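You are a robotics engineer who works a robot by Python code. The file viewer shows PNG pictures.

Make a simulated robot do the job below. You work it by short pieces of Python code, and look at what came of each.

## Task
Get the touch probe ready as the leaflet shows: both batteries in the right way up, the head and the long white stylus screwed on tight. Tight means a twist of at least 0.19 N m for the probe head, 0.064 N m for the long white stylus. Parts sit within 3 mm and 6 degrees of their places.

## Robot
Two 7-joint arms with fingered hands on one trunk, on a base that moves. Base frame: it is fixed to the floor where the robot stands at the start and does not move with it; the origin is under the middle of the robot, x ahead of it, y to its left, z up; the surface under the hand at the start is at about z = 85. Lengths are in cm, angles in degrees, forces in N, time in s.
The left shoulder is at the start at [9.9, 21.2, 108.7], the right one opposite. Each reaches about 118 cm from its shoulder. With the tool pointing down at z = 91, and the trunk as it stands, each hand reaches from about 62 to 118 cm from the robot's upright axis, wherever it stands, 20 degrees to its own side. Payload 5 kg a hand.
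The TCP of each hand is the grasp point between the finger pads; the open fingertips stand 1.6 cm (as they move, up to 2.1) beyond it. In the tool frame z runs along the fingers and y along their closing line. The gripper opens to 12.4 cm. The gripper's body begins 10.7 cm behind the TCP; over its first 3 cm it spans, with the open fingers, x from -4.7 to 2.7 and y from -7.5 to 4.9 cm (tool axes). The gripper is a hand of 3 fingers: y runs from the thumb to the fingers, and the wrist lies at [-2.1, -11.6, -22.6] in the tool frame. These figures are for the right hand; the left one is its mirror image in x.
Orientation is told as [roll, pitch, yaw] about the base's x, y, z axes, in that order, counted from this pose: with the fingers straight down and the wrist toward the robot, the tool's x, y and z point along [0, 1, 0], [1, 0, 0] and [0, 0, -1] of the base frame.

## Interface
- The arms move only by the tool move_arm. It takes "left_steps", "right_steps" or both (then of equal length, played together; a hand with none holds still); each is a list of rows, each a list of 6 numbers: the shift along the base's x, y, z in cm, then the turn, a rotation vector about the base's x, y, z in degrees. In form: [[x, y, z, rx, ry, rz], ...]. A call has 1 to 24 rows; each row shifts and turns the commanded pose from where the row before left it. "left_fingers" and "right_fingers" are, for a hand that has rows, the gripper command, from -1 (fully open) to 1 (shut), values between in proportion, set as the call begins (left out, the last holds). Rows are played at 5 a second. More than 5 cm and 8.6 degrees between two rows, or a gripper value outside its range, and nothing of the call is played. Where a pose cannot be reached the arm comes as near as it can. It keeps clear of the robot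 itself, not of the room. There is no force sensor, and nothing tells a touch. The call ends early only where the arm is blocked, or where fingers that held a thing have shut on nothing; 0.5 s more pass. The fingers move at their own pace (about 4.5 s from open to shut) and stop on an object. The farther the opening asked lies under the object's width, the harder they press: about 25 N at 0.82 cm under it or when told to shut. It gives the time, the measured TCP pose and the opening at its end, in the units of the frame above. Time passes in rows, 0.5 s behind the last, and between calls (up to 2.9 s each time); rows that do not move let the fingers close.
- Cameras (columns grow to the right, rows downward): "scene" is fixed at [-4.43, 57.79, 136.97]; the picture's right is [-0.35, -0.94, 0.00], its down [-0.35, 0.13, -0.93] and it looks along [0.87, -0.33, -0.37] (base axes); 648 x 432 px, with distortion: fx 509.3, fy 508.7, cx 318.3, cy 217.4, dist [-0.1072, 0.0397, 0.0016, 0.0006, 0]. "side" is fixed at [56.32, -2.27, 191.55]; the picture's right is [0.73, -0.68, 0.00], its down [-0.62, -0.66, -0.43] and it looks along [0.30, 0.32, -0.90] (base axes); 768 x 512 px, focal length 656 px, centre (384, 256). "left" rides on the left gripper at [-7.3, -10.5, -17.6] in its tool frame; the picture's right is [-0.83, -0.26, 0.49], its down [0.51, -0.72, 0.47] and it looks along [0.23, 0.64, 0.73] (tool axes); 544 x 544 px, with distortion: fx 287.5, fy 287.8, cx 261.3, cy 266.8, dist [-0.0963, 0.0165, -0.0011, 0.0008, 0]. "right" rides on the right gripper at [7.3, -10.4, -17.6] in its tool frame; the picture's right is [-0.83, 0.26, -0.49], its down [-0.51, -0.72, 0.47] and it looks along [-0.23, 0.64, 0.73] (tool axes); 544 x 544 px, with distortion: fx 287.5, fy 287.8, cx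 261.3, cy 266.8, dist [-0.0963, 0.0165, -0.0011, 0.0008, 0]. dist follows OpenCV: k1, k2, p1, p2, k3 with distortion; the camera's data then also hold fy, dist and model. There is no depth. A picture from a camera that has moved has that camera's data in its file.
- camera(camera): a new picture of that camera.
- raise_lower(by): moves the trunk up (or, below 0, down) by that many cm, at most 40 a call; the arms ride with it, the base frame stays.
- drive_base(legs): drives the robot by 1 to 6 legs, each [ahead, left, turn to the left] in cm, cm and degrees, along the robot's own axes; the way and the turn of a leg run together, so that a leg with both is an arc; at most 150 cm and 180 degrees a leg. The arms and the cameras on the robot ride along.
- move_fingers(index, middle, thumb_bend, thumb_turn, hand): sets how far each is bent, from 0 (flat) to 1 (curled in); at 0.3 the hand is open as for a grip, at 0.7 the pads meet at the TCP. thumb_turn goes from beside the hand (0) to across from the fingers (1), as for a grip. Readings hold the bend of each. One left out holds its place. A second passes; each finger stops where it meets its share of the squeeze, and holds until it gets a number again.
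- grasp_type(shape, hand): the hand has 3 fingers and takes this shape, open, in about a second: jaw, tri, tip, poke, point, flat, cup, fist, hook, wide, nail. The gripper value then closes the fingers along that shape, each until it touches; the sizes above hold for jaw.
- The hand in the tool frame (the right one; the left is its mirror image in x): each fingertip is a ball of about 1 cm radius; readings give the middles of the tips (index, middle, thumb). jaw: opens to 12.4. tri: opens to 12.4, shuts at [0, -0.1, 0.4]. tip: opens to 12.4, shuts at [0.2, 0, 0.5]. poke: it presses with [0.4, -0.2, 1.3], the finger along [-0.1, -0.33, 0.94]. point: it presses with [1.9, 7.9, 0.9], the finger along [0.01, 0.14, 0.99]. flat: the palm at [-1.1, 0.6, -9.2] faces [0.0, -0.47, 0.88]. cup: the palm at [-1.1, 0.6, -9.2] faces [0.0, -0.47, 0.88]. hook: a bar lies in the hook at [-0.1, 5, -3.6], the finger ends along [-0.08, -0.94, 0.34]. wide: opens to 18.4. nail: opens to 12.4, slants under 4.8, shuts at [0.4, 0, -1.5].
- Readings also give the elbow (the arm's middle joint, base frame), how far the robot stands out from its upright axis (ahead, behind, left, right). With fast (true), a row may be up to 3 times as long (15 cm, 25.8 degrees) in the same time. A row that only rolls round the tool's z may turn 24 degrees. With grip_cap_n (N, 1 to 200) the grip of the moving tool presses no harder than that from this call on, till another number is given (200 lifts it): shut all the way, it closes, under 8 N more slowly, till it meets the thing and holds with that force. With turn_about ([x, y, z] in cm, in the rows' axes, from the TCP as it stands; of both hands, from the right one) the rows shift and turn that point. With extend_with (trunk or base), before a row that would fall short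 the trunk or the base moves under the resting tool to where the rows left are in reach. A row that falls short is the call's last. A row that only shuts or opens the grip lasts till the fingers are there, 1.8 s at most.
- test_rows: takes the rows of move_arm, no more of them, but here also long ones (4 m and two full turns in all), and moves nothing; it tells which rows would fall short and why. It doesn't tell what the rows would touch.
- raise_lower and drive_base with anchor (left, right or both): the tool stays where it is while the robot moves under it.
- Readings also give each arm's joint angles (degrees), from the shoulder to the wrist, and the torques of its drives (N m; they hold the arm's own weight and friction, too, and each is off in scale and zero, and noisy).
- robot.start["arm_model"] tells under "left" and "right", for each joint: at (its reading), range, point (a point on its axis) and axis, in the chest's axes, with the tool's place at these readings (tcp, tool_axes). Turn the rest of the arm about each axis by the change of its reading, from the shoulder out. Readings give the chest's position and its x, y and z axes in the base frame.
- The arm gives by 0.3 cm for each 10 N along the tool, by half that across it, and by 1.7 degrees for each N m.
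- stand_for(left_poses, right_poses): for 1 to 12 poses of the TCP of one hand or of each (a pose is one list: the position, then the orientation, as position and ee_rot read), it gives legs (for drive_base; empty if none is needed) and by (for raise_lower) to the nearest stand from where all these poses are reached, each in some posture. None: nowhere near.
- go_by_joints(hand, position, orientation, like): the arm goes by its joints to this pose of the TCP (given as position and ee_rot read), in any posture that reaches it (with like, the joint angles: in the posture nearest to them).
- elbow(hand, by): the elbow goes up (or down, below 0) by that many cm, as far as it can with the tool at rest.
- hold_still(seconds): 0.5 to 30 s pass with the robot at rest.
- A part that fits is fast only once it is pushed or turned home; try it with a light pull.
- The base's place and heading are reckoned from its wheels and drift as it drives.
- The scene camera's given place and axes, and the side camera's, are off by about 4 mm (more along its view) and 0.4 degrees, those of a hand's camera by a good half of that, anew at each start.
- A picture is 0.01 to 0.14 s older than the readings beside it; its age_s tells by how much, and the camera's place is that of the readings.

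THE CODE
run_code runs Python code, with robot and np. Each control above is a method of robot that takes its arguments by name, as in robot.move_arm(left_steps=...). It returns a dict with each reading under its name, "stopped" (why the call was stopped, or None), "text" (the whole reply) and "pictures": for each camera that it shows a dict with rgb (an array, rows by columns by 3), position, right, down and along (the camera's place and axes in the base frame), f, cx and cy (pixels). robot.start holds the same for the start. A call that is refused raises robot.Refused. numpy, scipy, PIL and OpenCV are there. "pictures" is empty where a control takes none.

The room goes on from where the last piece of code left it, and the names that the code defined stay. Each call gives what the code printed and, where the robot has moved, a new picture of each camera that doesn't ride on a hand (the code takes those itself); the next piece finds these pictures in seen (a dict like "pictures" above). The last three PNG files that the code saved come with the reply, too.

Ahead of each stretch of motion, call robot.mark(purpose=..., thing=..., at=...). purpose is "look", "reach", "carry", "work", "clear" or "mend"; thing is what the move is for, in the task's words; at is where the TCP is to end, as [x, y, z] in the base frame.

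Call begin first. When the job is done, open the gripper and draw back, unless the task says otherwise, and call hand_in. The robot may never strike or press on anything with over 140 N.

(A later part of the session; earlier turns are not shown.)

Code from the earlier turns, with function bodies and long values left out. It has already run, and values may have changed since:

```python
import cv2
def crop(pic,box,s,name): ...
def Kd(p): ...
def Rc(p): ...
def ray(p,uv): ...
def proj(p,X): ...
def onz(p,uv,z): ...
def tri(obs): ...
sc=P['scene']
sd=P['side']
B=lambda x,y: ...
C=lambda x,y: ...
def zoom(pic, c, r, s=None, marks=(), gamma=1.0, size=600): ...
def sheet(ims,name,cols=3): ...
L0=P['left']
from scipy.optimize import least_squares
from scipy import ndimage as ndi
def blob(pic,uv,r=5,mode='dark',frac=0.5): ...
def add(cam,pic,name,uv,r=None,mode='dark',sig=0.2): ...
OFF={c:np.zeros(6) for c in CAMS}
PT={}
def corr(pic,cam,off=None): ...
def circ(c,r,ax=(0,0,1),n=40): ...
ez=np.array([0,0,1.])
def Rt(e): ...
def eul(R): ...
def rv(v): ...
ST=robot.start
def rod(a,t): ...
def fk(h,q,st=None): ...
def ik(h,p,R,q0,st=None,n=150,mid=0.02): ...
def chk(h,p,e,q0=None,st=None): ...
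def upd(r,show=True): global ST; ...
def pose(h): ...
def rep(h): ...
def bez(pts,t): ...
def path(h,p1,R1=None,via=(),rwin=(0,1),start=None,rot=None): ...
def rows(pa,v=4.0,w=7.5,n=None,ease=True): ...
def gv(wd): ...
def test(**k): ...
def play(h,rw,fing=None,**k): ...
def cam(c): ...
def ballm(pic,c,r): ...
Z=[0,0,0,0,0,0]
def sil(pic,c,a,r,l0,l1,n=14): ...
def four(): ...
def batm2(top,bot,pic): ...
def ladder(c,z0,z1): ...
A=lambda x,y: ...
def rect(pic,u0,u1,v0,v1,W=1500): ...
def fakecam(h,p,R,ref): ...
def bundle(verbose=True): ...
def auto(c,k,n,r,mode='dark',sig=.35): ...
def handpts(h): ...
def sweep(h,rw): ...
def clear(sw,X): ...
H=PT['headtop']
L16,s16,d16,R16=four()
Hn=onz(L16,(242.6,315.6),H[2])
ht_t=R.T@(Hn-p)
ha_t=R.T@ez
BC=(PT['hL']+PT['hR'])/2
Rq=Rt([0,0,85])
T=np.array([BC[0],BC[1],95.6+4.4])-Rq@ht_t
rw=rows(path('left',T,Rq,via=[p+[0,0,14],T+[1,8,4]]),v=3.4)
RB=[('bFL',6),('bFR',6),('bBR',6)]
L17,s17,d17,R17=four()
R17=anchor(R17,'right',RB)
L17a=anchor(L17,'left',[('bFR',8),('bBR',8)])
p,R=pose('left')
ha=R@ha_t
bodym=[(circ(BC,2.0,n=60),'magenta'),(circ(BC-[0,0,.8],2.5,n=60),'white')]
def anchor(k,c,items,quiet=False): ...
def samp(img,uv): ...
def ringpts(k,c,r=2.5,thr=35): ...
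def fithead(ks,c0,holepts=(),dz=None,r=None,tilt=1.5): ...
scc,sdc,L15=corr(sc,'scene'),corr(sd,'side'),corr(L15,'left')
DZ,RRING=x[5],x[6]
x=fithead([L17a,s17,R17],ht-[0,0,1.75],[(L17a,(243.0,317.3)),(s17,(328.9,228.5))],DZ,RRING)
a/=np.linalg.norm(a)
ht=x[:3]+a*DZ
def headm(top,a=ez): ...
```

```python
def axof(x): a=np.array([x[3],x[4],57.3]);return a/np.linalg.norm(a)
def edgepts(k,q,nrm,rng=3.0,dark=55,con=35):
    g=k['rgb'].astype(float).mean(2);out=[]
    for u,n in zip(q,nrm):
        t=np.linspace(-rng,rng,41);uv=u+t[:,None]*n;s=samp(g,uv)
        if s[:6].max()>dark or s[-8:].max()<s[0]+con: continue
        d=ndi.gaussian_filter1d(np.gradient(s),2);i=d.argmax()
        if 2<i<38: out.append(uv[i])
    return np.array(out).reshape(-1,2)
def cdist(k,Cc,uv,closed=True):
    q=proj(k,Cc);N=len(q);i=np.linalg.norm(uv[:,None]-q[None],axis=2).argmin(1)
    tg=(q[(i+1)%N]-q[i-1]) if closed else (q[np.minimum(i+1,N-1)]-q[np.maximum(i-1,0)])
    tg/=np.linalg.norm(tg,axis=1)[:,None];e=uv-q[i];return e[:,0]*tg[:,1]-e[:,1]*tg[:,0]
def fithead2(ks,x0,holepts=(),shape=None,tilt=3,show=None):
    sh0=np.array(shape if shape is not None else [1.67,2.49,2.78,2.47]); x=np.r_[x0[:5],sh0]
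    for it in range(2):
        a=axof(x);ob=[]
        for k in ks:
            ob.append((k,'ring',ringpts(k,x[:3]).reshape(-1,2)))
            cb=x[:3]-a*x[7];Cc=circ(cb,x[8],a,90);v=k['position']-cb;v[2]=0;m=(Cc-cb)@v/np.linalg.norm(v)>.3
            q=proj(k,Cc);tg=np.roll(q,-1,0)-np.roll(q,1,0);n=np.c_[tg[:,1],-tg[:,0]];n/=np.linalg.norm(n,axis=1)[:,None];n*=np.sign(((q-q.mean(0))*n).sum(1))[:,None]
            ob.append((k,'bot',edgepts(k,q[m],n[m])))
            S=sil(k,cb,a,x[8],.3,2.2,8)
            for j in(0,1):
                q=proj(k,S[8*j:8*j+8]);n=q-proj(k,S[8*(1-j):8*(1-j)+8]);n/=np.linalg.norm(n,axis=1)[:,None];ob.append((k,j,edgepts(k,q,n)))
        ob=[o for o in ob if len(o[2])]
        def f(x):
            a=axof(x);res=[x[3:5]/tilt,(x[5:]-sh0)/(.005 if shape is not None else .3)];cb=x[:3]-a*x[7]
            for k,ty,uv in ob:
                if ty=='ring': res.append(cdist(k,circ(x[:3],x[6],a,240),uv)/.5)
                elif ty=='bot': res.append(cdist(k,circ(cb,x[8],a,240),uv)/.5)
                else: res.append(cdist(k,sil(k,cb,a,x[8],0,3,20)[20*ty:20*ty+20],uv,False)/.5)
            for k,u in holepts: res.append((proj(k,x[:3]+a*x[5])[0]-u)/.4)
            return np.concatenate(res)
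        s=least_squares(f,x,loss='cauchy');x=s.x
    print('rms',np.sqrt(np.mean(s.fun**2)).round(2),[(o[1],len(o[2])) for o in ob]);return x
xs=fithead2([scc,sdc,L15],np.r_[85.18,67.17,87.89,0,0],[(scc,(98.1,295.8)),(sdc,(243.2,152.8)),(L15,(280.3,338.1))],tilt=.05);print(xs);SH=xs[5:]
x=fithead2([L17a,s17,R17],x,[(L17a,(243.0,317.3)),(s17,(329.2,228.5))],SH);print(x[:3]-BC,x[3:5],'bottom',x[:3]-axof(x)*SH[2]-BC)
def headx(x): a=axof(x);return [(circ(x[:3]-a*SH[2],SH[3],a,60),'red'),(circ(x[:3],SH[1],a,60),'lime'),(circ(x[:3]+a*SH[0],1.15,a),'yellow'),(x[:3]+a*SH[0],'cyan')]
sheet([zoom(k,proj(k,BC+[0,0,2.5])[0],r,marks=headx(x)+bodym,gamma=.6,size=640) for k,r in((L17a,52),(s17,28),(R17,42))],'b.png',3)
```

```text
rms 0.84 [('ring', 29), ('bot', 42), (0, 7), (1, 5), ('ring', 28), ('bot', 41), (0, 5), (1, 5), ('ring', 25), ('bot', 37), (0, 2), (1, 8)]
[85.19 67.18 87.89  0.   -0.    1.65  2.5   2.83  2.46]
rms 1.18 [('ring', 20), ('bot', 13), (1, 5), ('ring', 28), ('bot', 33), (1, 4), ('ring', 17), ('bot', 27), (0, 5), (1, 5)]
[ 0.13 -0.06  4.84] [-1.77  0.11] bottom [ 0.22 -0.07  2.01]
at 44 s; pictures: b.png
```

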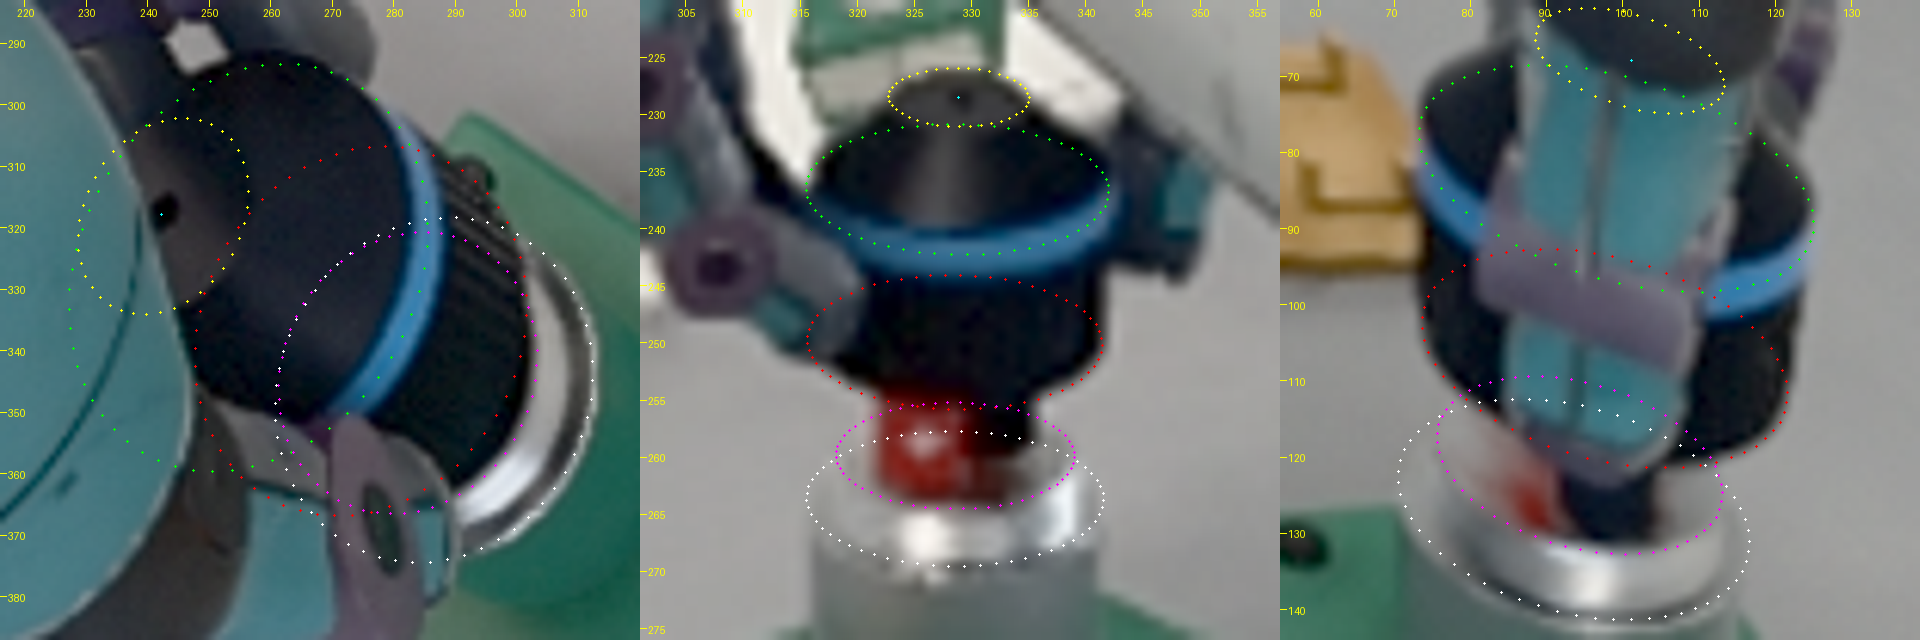

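```python
play('left',[[-.1,.06,-.3,0,.8,0],[-.05,.03,-.6,0,.5,0],[0,0,-.6,0,0,0],[0,0,-.3,0,0,0]])
def look(x0,name='b.png',hole=(243,317.3)):
    L,s,d,R_=four();R_=anchor(R_,'right',RB,True);L=anchor(L,'left',[('bFR',8),('bBR',8)],True)
    x=fithead2([s,R_],x0,[],SH);print('ring',x[:3]-BC,x[3:5],'bottom',x[:3]-axof(x)*SH[2]-BC)
    sheet([zoom(k,proj(k,BC+[0,0,1.5])[0],r,marks=headx(x)+bodym,gamma=.6,size=640) for k,r in((L,52),(s,28),(R_,42))],name,3)
    return x,(L,s,d,R_)
x,K18=look(np.r_[BC+[0,0,3.04],0,0])
```

```text
44.8 left [77.26, 24.56, 95.76] [0.9, 0.1, 85.0] w 3.87 tips [[-1.24, 2.79, 0.48], [1.36, 2.87, 0.52], [0.03, -3.3, 0.4]] bend [0.58, 0.58, 0.56, 1.0]
   q [-20.7, 146.6, 55.4, 98.2, 92.1, -101.5, 138.4] tq [40.01, 10.02, 12.85, -7.08, -1.25, -0.57, 0.33] el [45.74, 45.29, 129.87] chest [8.39, 0.17, 109.87] [-0.3, 0.03, 0.1]
rms 1.06 [('ring', 27), ('bot', 42), (1, 5), ('ring', 17), ('bot', 27), (0, 5), (1, 5)]
ring [0.02 0.01 3.12] [-0.46 -0.67] bottom [0.04 0.05 0.29]
at 45 s; pictures: scene, side, b.png
```

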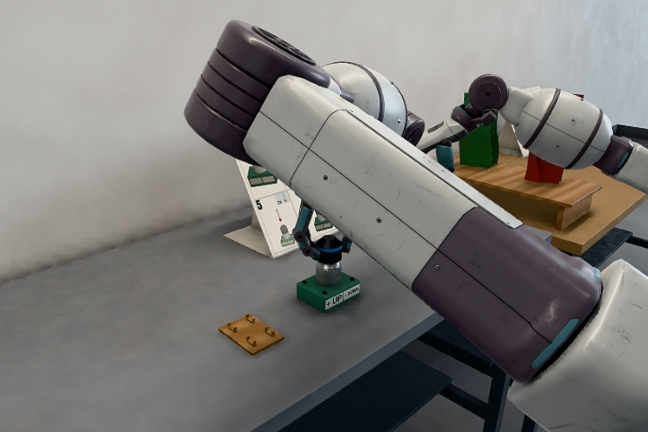

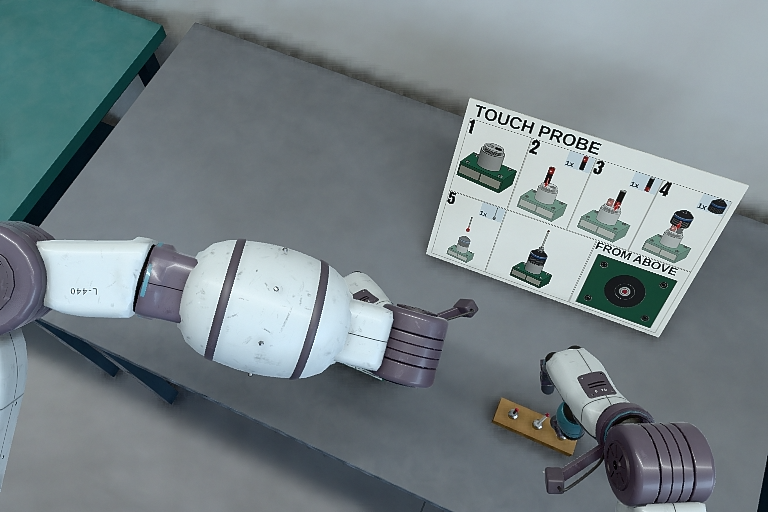

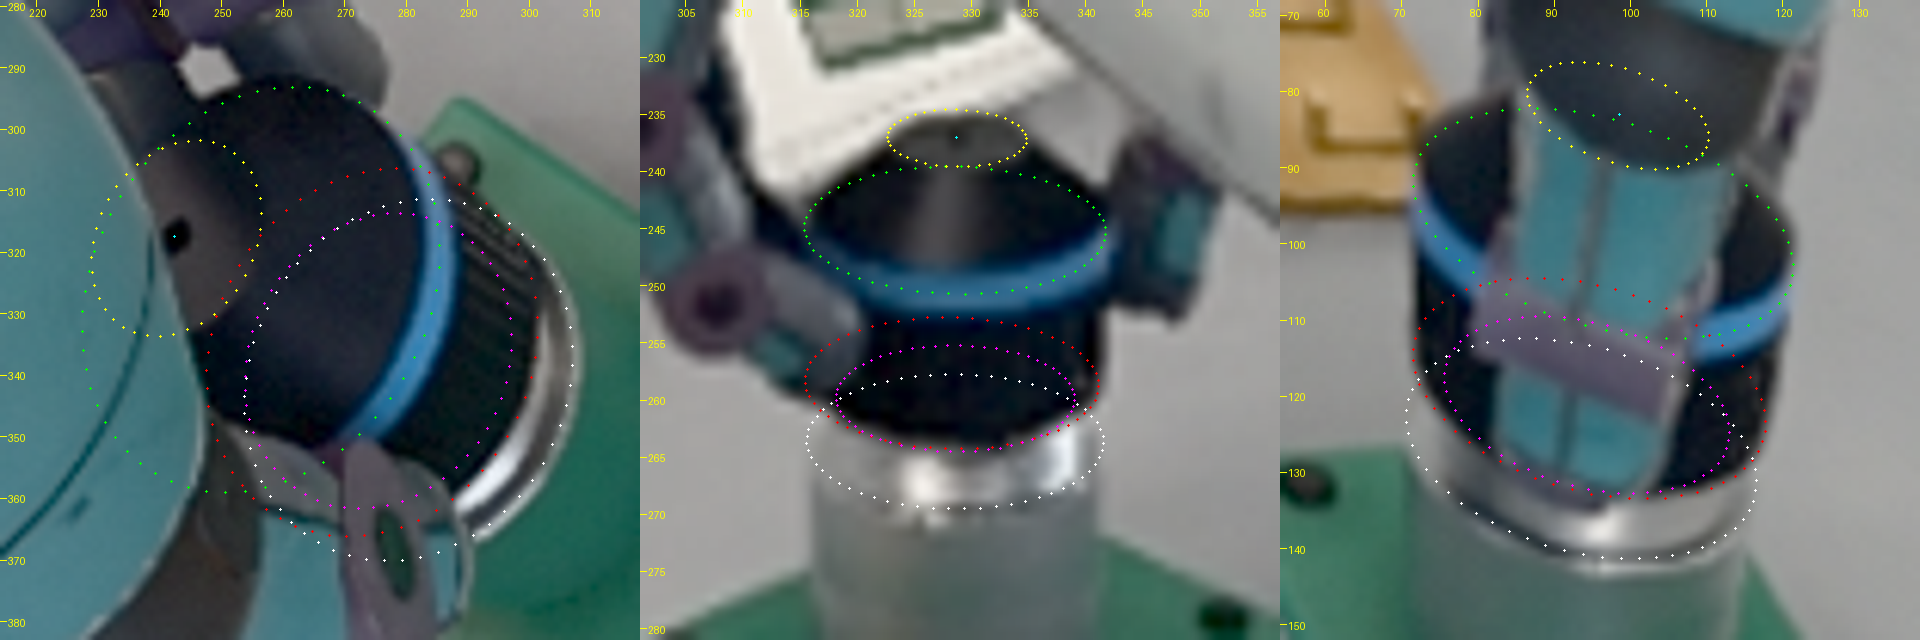

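```python
play('left',[[-.03,-.03,-.2,0,0,0],[0,0,-.25,0,0,0],[0,0,-.2,0,0,0],[0,0,-.15,0,0,0]])
x,K19=look(np.r_[BC+[0,0,2.4],0,0])
```

```text
46.1 left [77.12, 24.47, 94.98] [0.9, 0.1, 85.1] w 3.85 tips [[-1.24, 2.79, 0.48], [1.36, 2.87, 0.52], [0.03, -3.3, 0.4]] bend [0.58, 0.57, 0.56, 1.0]
   q [-21.1, 146.7, 55.1, 98.4, 91.9, -101.0, 138.8] tq [41.58, 10.03, 13.77, -7.34, -1.49, -0.63, 0.25] el [46.16, 44.91, 129.52] chest [8.37, 0.16, 109.87] [-0.3, 0.03, 0.1]
rms 1.66 [('ring', 28), ('bot', 41), (1, 4), ('ring', 18), ('bot', 24), (0, 6), (1, 5)]
ring [ 0.02 -0.04  2.32] [-0.11  0.29] bottom [ 0.03 -0.05 -0.51]
at 46 s; pictures: scene, side, b.png
```

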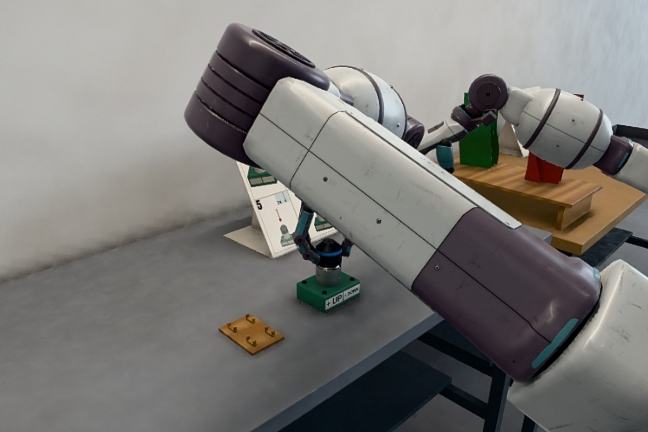

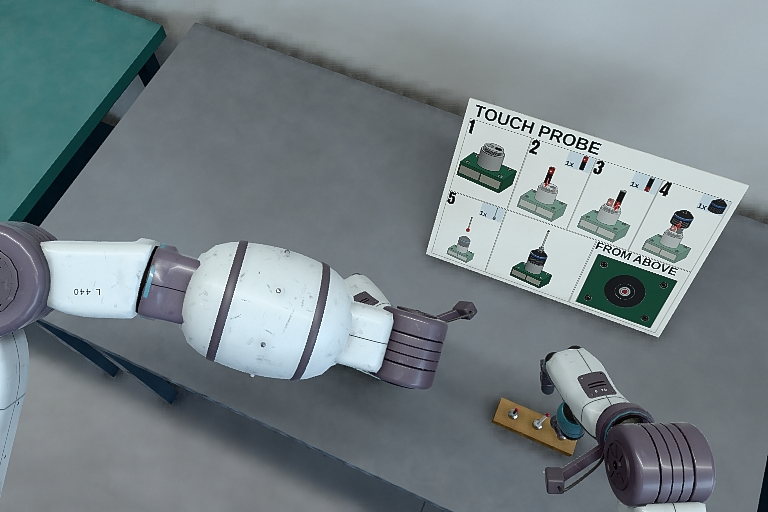

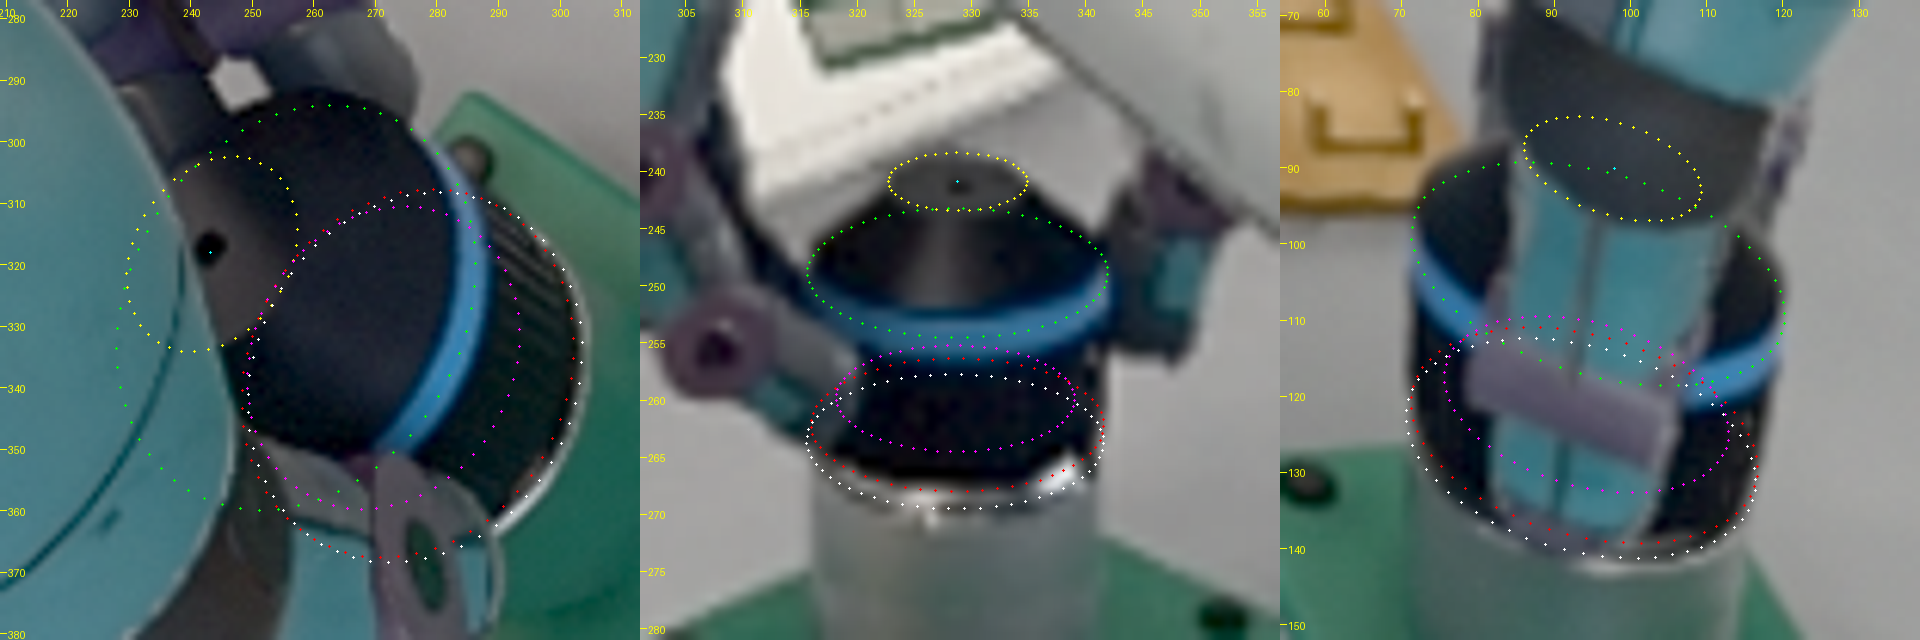

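```python
robot.mark(purpose='work',thing='probe head',at=[77.2,24.5,94.6])
play('left',[[0,0.02,-.13,0,0,0],[0,0,-.12,0,0,0]])
x,K20=look(np.r_[BC+[0,0,2.2],0,0])
```

```text
46.6 left [77.11, 24.47, 94.94] [0.9, 0.0, 85.1] w 3.91 tips [[-1.24, 2.79, 0.48], [1.36, 2.87, 0.52], [0.03, -3.3, 0.4]] bend [0.58, 0.57, 0.57, 1.0]
   q [-21.2, 146.7, 55.0, 98.4, 91.8, -101.0, 138.8] tq [39.95, 10.8, 13.04, -7.39, -1.43, -0.49, 0.24] el [46.16, 44.91, 129.52] chest [8.35, 0.15, 109.88] [-0.3, 0.03, 0.1]
rms 1.77 [('ring', 28), ('bot', 41), (1, 4), ('ring', 18), ('bot', 27), (0, 6), (1, 5)]
ring [ 0.02 -0.06  2.33] [-0.24  0.77] bottom [ 0.04 -0.1  -0.5 ]
at 47 s; pictures: scene, side, b.png
```

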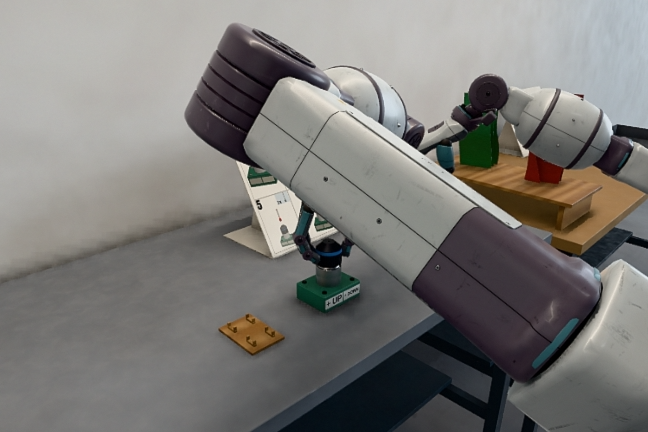

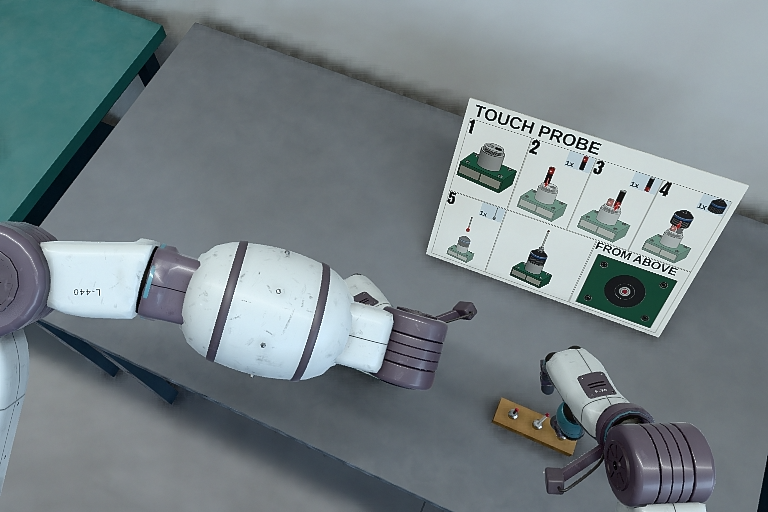

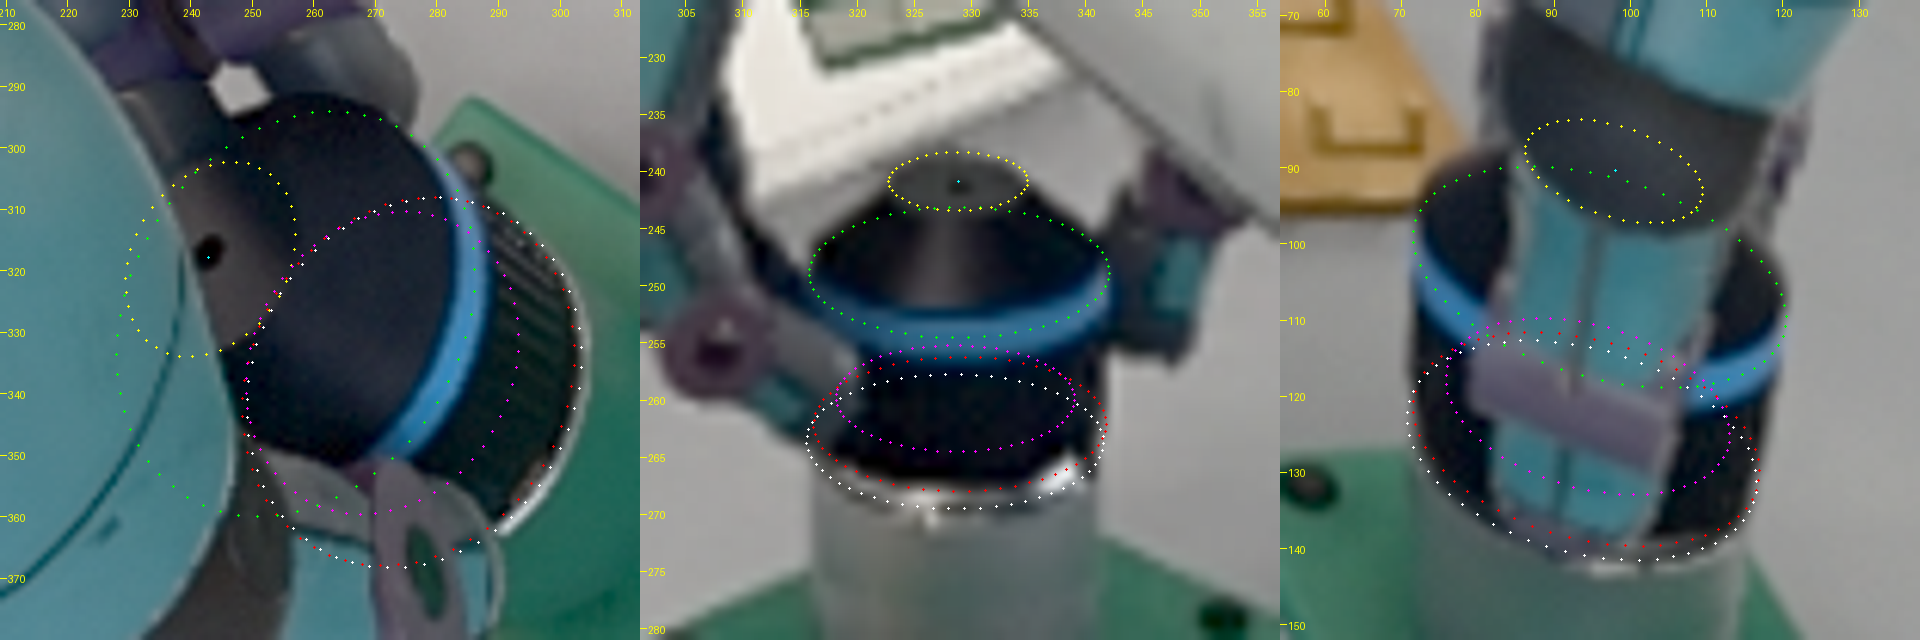

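```python
def intool(h,k,uv,zt):
    p,R=pose(h);o,v=ray(corr(k,h),uv);o=R.T@(o-p);v=R.T@v;return o+v*(zt-o[2])/v[2]
print(intool('left',K20[0],(243,317.3),-2.2))
def turn(h,deg,dz=0,step=8,dxy=(0,0),fing=None,**k):
    n=int(np.ceil(abs(deg)/step-1e-6)); return play(h,[[dxy[0]/n,dxy[1]/n,dz/n,0,0,deg/n]]*n,fing,**k)
turn('left',-120,-0.04)
x,K21=look(np.r_[BC+[0,0,2.2],0,0])
```

```text
[ 0.14  0.19 -2.2 ]
50.1 left [77.14, 24.42, 94.89] [1.3, -0.3, -35.2] w 4.03 tips [[-1.15, 2.9, 0.46], [1.36, 2.87, 0.52], [-0.06, -3.2, 0.31]] bend [0.58, 0.58, 0.56, 1.0]
   q [-21.5, 121.7, 59.2, 107.3, 96.5, -46.3, 11.8] tq [32.46, 15.47, 16.47, -5.77, -0.86, 1.04, 0.24] el [34.27, 60.19, 121.68] chest [8.35, 0.14, 109.82] [-0.3, 0.03, 0.1]
rms 0.57 [('ring', 23), ('bot', 24), (0, 6)]
ring [ 0.04 -3.74  5.02] [-1.89  0.36] bottom [ 0.14 -3.76  2.19]
at 50 s; pictures: scene, side, b.png
```

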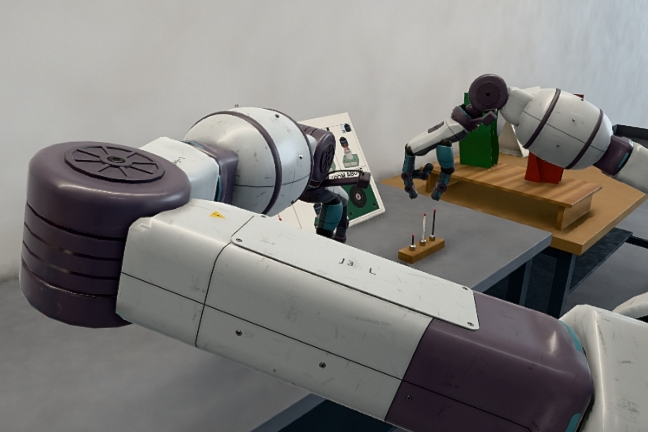

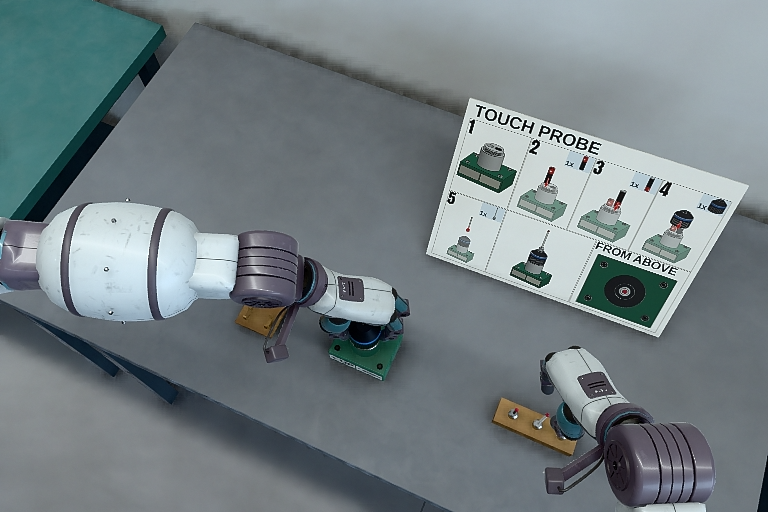

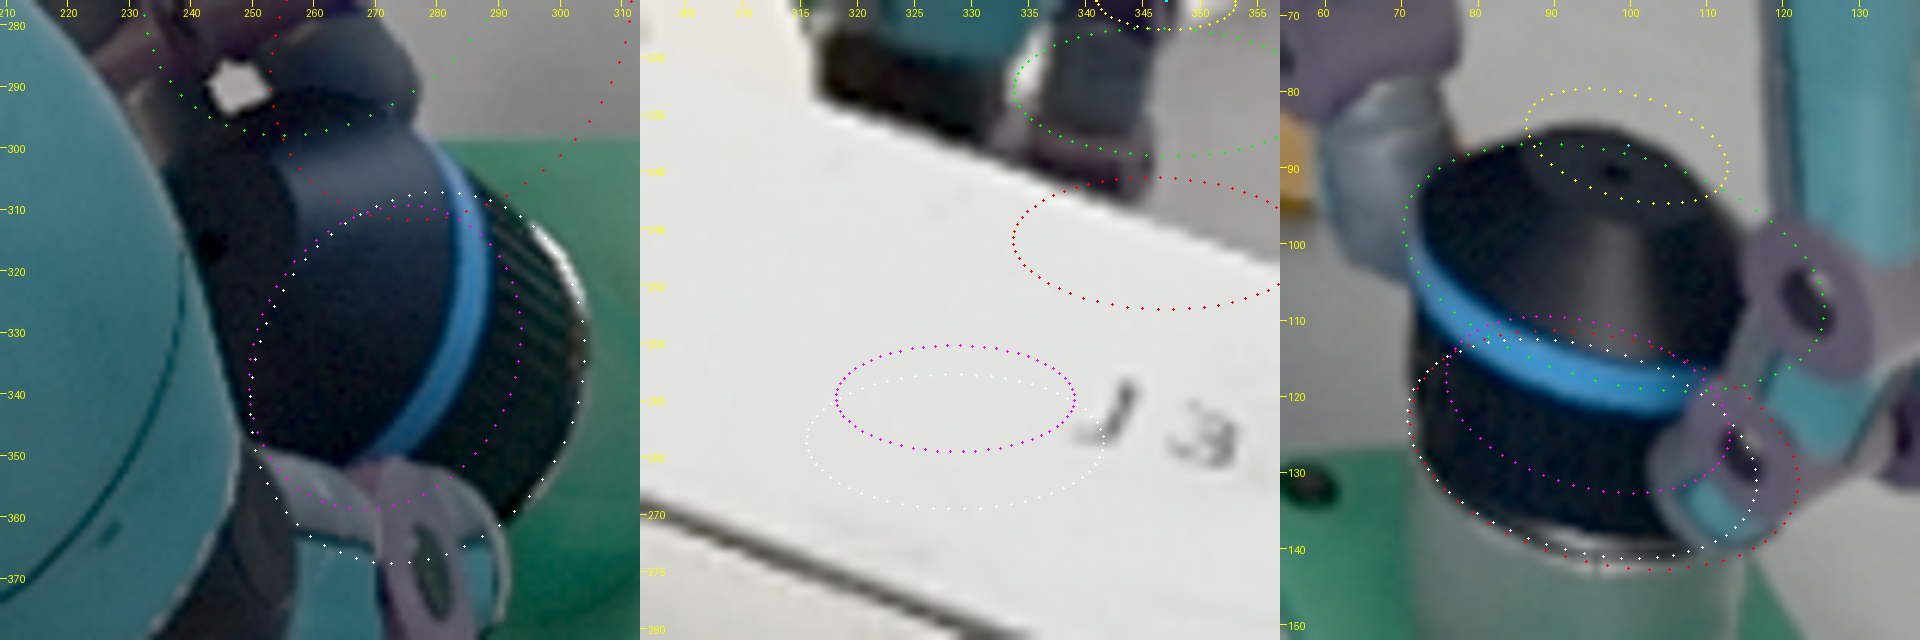

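```python
def ringz(k,z0=2.2):
    uv=ringpts(k,BC+[0,0,z0])
    if len(uv)<3: return None
    s=least_squares(lambda z:cdist(k,circ(BC+[0,0,z[0]],SH[1],ez,240),uv)/.4,[z0],loss='cauchy');return round(s.x[0],3),len(uv)
for K in(K19,K20,K21): print([ringz(k) for k in K])
def look2(name='b.png'):
    L,s,d,R_=four();R_=anchor(R_,'right',RB,True)
    print('ring z',[ringz(k) for k in(s,d,R_)])
    sheet([zoom(L,(275,328),42,gamma=.5,size=640),zoom(s,(328,255),28,gamma=.6,size=640),zoom(R_,(96,118),38,gamma=.6,size=640)],name,3)
    return L,s,d,R_
sheet([zoom(K[0],(280,325),32,gamma=.45,size=640) for K in(K19,K20,K21)],'b.png')
```

```text
[(np.float64(2.338), 20), (np.float64(2.327), 28), None, (np.float64(2.307), 17)]
[(np.float64(2.328), 20), (np.float64(2.324), 28), None, (np.float64(2.314), 18)]
[(np.float64(2.316), 20), None, (np.float64(2.216), 6), (np.float64(2.255), 25)]
at 50 s; pictures: b.png
```

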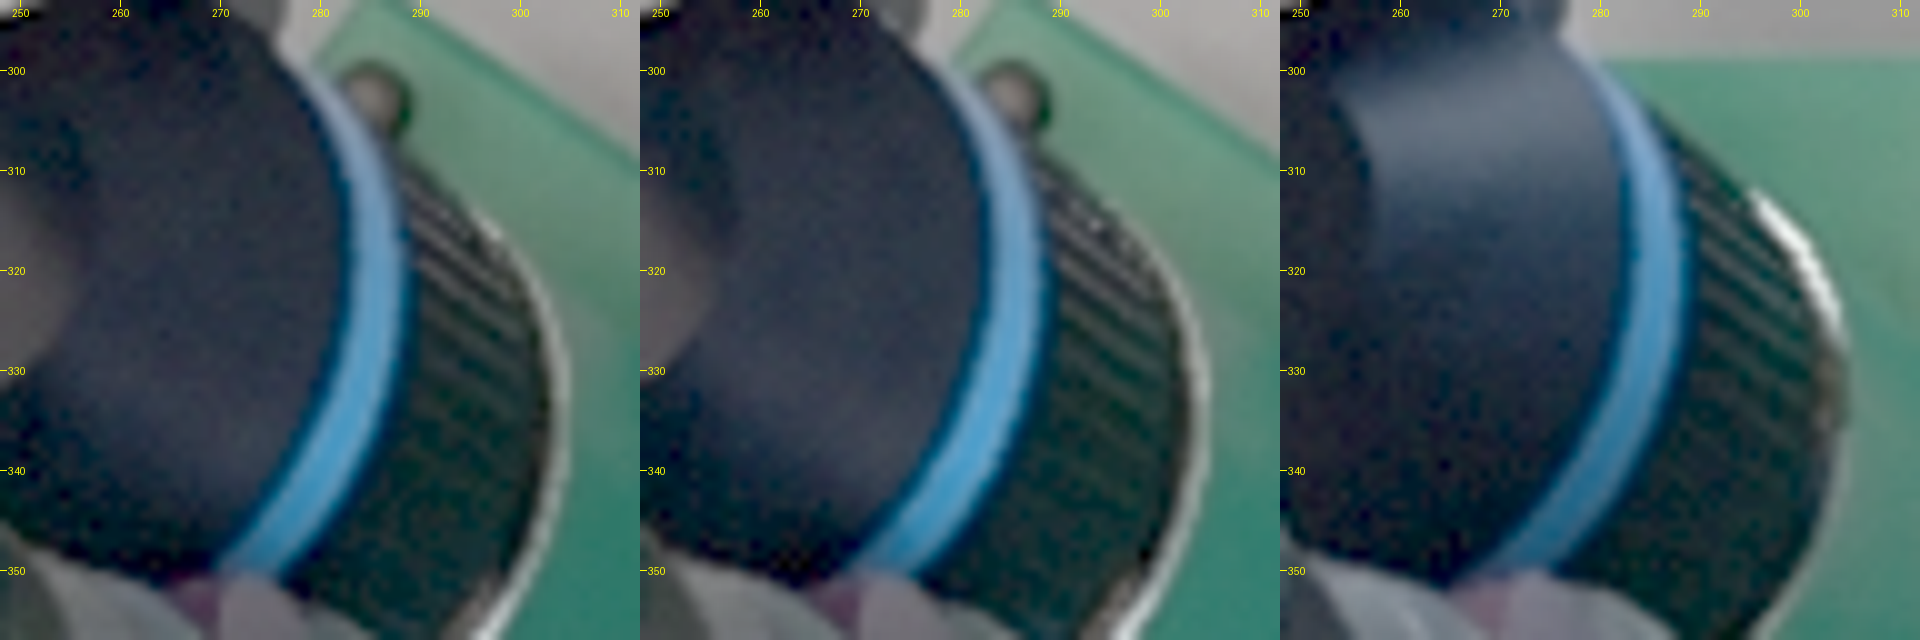

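```python
t=test(left_steps=[[0,0,-.05,0,0,-120]])
if 'every row is in reach' in t['text']:
    turn('left',-120,-0.05)
    K22=look2()
```

```text
every row is in reach
left fingertips at the last pose, as now bent (base frame): [[74.1, 24.3, 94.2], [75.1, 22.1, 94.3], [80.1, 26.0, 94.5]]
53.4 left [77.12, 24.49, 94.77] [1.3, 0.2, -154.7] w 3.96 tips [[-1.3, 2.9, 0.47], [1.36, 2.87, 0.52], [-0.01, -3.31, 0.35]] bend [0.57, 0.57, 0.57, 1.0]
   q [-41.2, 141.6, 78.7, 70.9, 133.2, -108.2, -118.2] tq [45.28, 7.76, 14.57, -3.5, 0.22, 0.22, 0.2] el [48.69, 48.36, 116.95] chest [8.32, 0.11, 109.89] [-0.3, 0.03, 0.1]
ring z [None, None, (np.float64(2.195), 26)]
at 53 s; pictures: scene, side, b.png
```

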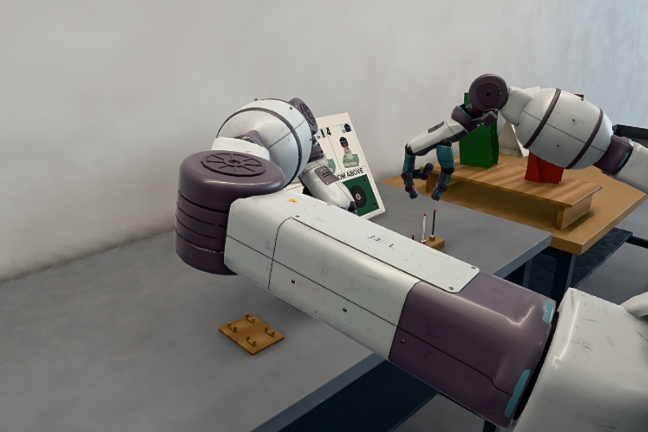

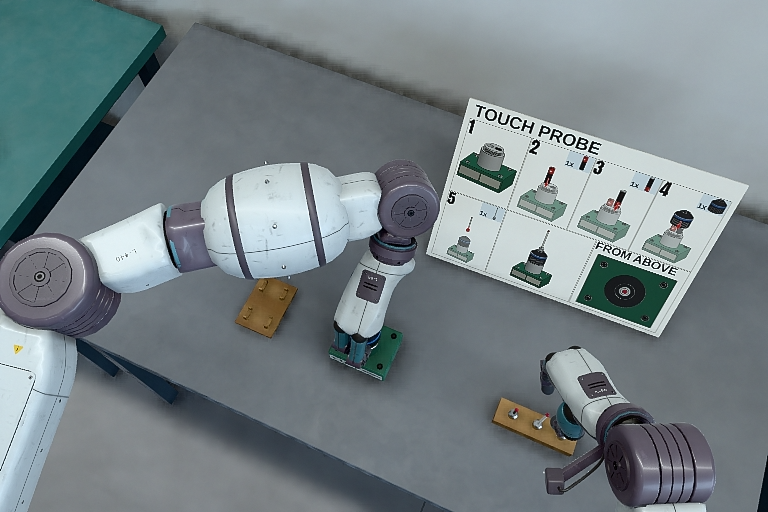

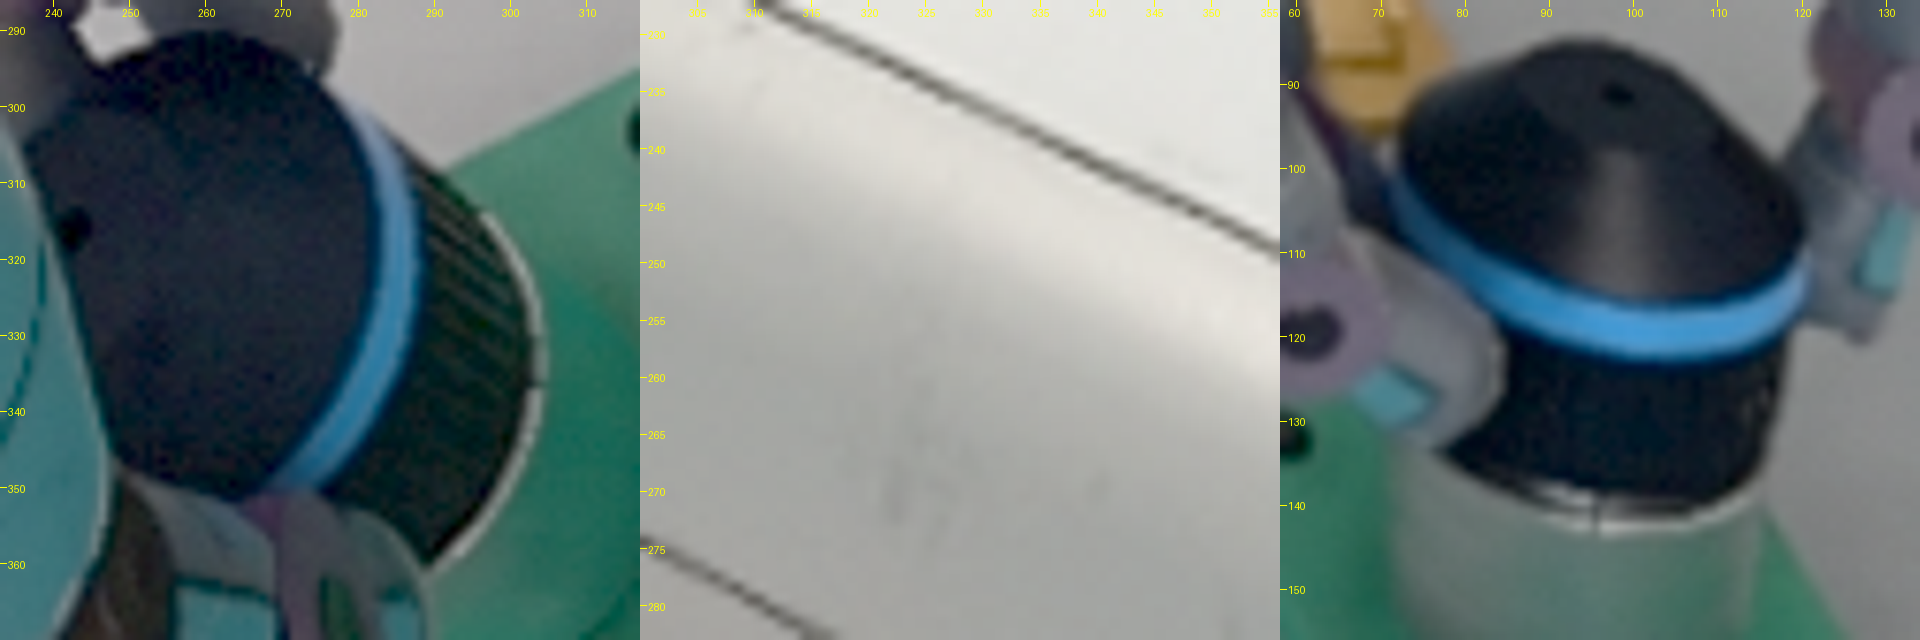

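```python
def level(h):
    z=pose(h)[1][:,2]; return np.degrees(np.cross(z,[0,0,-1]))
lv=level('left');print(lv)
rw=[Z,[0,0,0,lv[0],lv[1],0],[0,0,0,0,0,6]]+[[0,0,0,0,0,16]]*14+[[0,0,0,0,0,8]]
t=test(left_steps=rw)
robot.mark(purpose='work',thing='probe head',at=[77.2,24.5,94.5])
play('left',rw,gv(6.6))
K23=look2()
```

```text
[1.09 0.74 0.  ]
every row is in reach
left fingertips at the last pose, as now bent (base frame): [[78.8, 27.2, 94.3], [76.3, 27.5, 94.3], [76.8, 21.2, 94.5]]
58.5 left [77.19, 24.4, 94.77] [-0.3, 0.1, 83.2] w 6.53 tips [[-1.21, 4.23, 0.46], [1.34, 4.27, 0.42], [0.09, -4.36, 0.31]] bend [0.49, 0.49, 0.49, 1.0]
   q [-21.3, 145.7, 55.7, 99.9, 89.8, -100.2, 138.7] tq [38.42, 10.48, 13.0, -7.69, -1.13, -0.66, 0.4] el [45.52, 45.53, 128.9] chest [8.39, 0.18, 109.81] [-0.3, 0.03, 0.1]
ring z [(np.float64(2.224), 33), None, (np.float64(2.207), 18)]
at 59 s; pictures: scene, side, b.png
```

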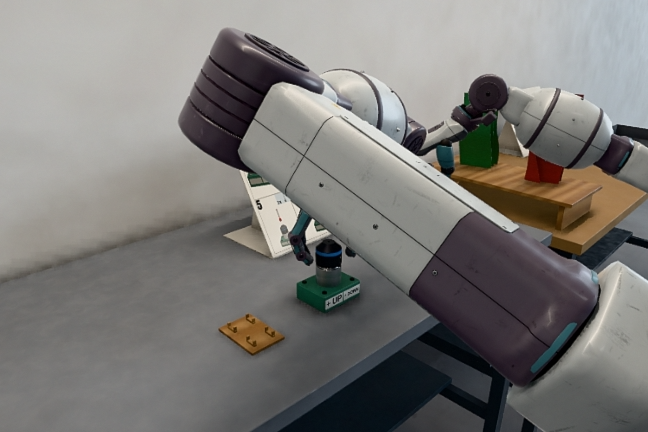

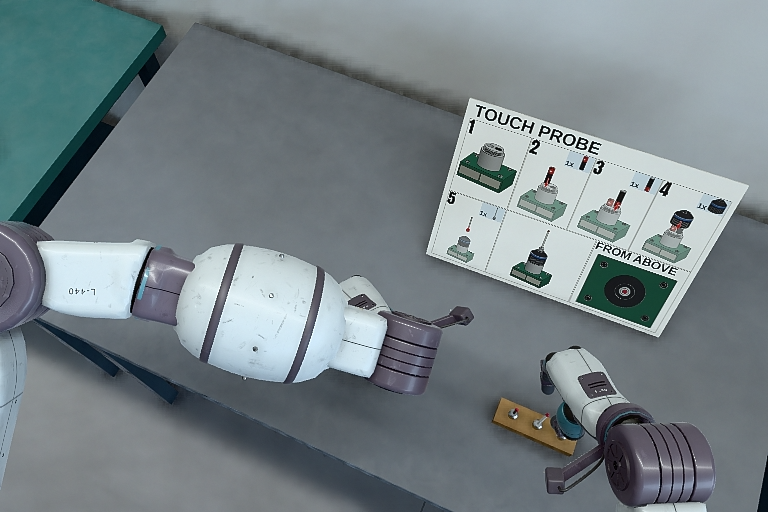

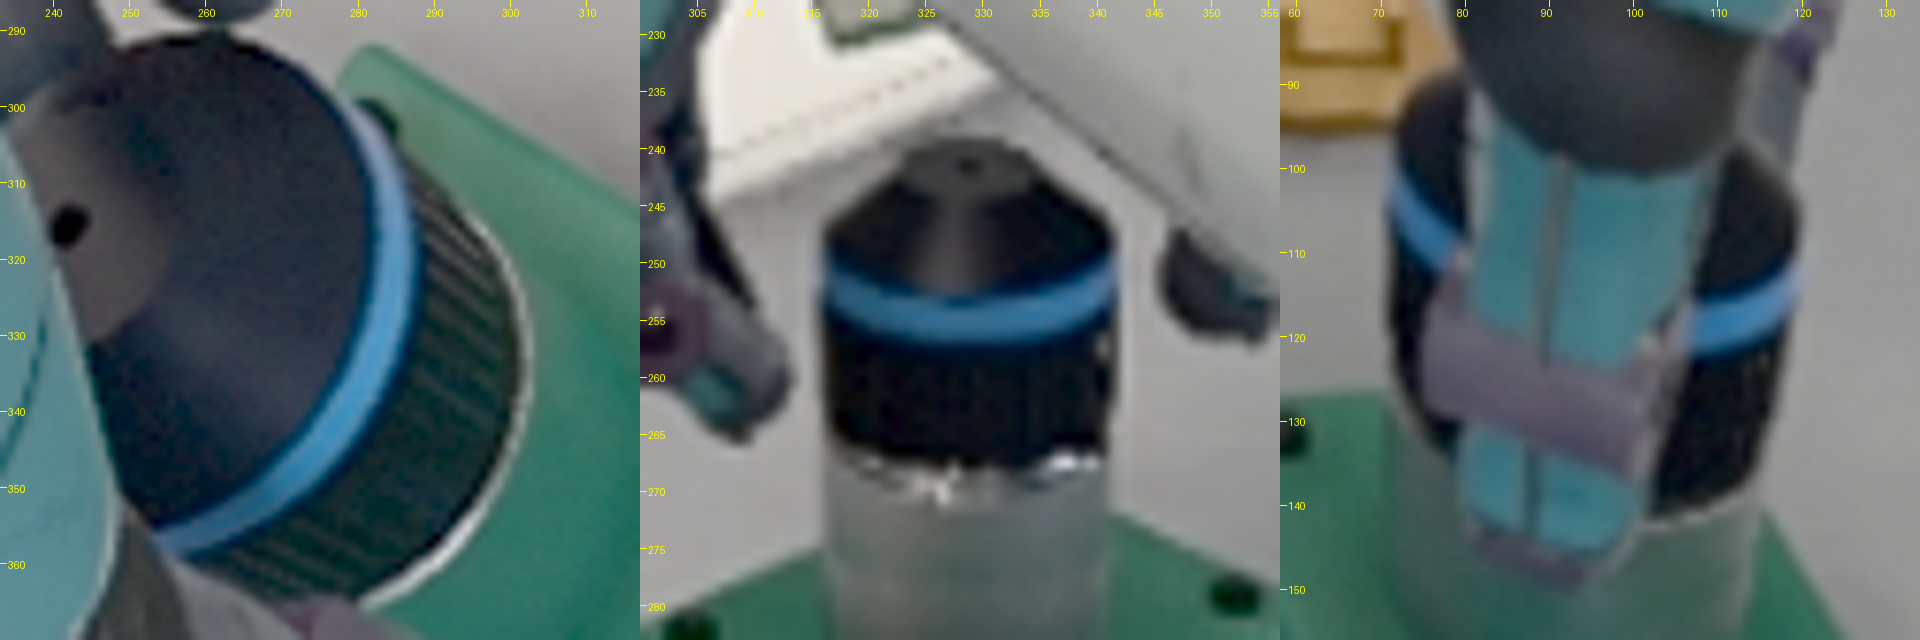

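```python
play('left',[Z],1,grip_cap_n=14)
def twist(h):
    t=np.array(ST[h+'_fingertips']); return (t[0,0]+t[1,0])/2-t[2,0]
tw0=twist('left');q0=ST['left_joint torques'][6]
for i in range(3):
    turn('left',-79,-0.045)
    Rk=anchor(cam('right'),'right',RB,True);print('   twist',twist('left')-tw0,'z',ringz(Rk))
    if abs(twist('left')-tw0)>.35 or abs(ST['left_joint torques'][6]-.25)>.25: break
K24=look2()
```

```text
60.4 left [77.17, 24.37, 94.79] [-0.3, -0.1, 83.0] w 4.07 tips [[-1.24, 2.89, 0.57], [1.13, 2.97, 0.52], [0.0, -3.27, 0.44]] bend [0.57, 0.57, 0.57, 1.0]
   q [-21.3, 145.8, 55.7, 99.9, 89.7, -100.3, 138.5] tq [40.44, 9.24, 13.21, -7.07, -1.25, -0.72, 0.15] el [45.46, 45.69, 129.31] chest [8.36, 0.15, 109.81] [-0.3, 0.03, 0.1]
62.8 left [77.18, 24.39, 94.77] [0.1, 0.0, 4.0] w 4.02 tips [[-1.24, 2.89, 0.57], [1.19, 2.84, 0.49], [-0.15, -3.34, 0.41]] bend [0.58, 0.58, 0.57, 1.0]
   q [-18.4, 126.3, 56.3, 113.6, 72.3, -61.2, 68.5] tq [33.66, 16.22, 16.99, -7.68, -1.91, 0.77, 0.35] el [36.16, 58.1, 124.69] chest [8.32, 0.15, 109.85] [-0.31, 0.03, 0.1]
   twist 0.18000000000000002 z (np.float64(2.155), 35)
65.1 left [77.18, 24.43, 94.79] [0.1, 0.0, -75.1] w 3.84 tips [[-1.35, 2.97, 0.53], [1.17, 3.02, 0.5], [-0.1, -3.26, 0.43]] bend [0.57, 0.57, 0.57, 1.0]
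   q [-33.5, 124.2, 71.8, 93.0, 127.4, -61.0, -47.2] tq [37.93, 12.69, 17.99, -5.72, 0.06, 1.59, 0.02] el [38.1, 58.99, 118.16] chest [8.35, 0.16, 109.83] [-0.3, 0.03, 0.1]
   twist 0.06499999999999997 z (np.float64(2.133), 13)
67.7 left [77.2, 24.4, 94.73] [-0.4, -0.1, -153.7] w 4.11 tips [[-1.35, 2.97, 0.53], [1.33, 2.99, 0.45], [-0.1, -3.26, 0.43]] bend [0.57, 0.57, 0.57, 1.0]
   q [-40.9, 142.4, 78.1, 70.2, 133.3, -108.9, -116.7] tq [48.49, 8.61, 14.91, -4.84, 0.69, -0.39, 0.25] el [49.12, 47.32, 116.61] chest [8.29, 0.13, 109.69] [-0.3, 0.03, 0.1]
   twist 0.14500000000000005 z (np.float64(2.1), 26)
ring z [None, None, (np.float64(2.099), 25)]
at 68 s; pictures: scene, side, b.png
```

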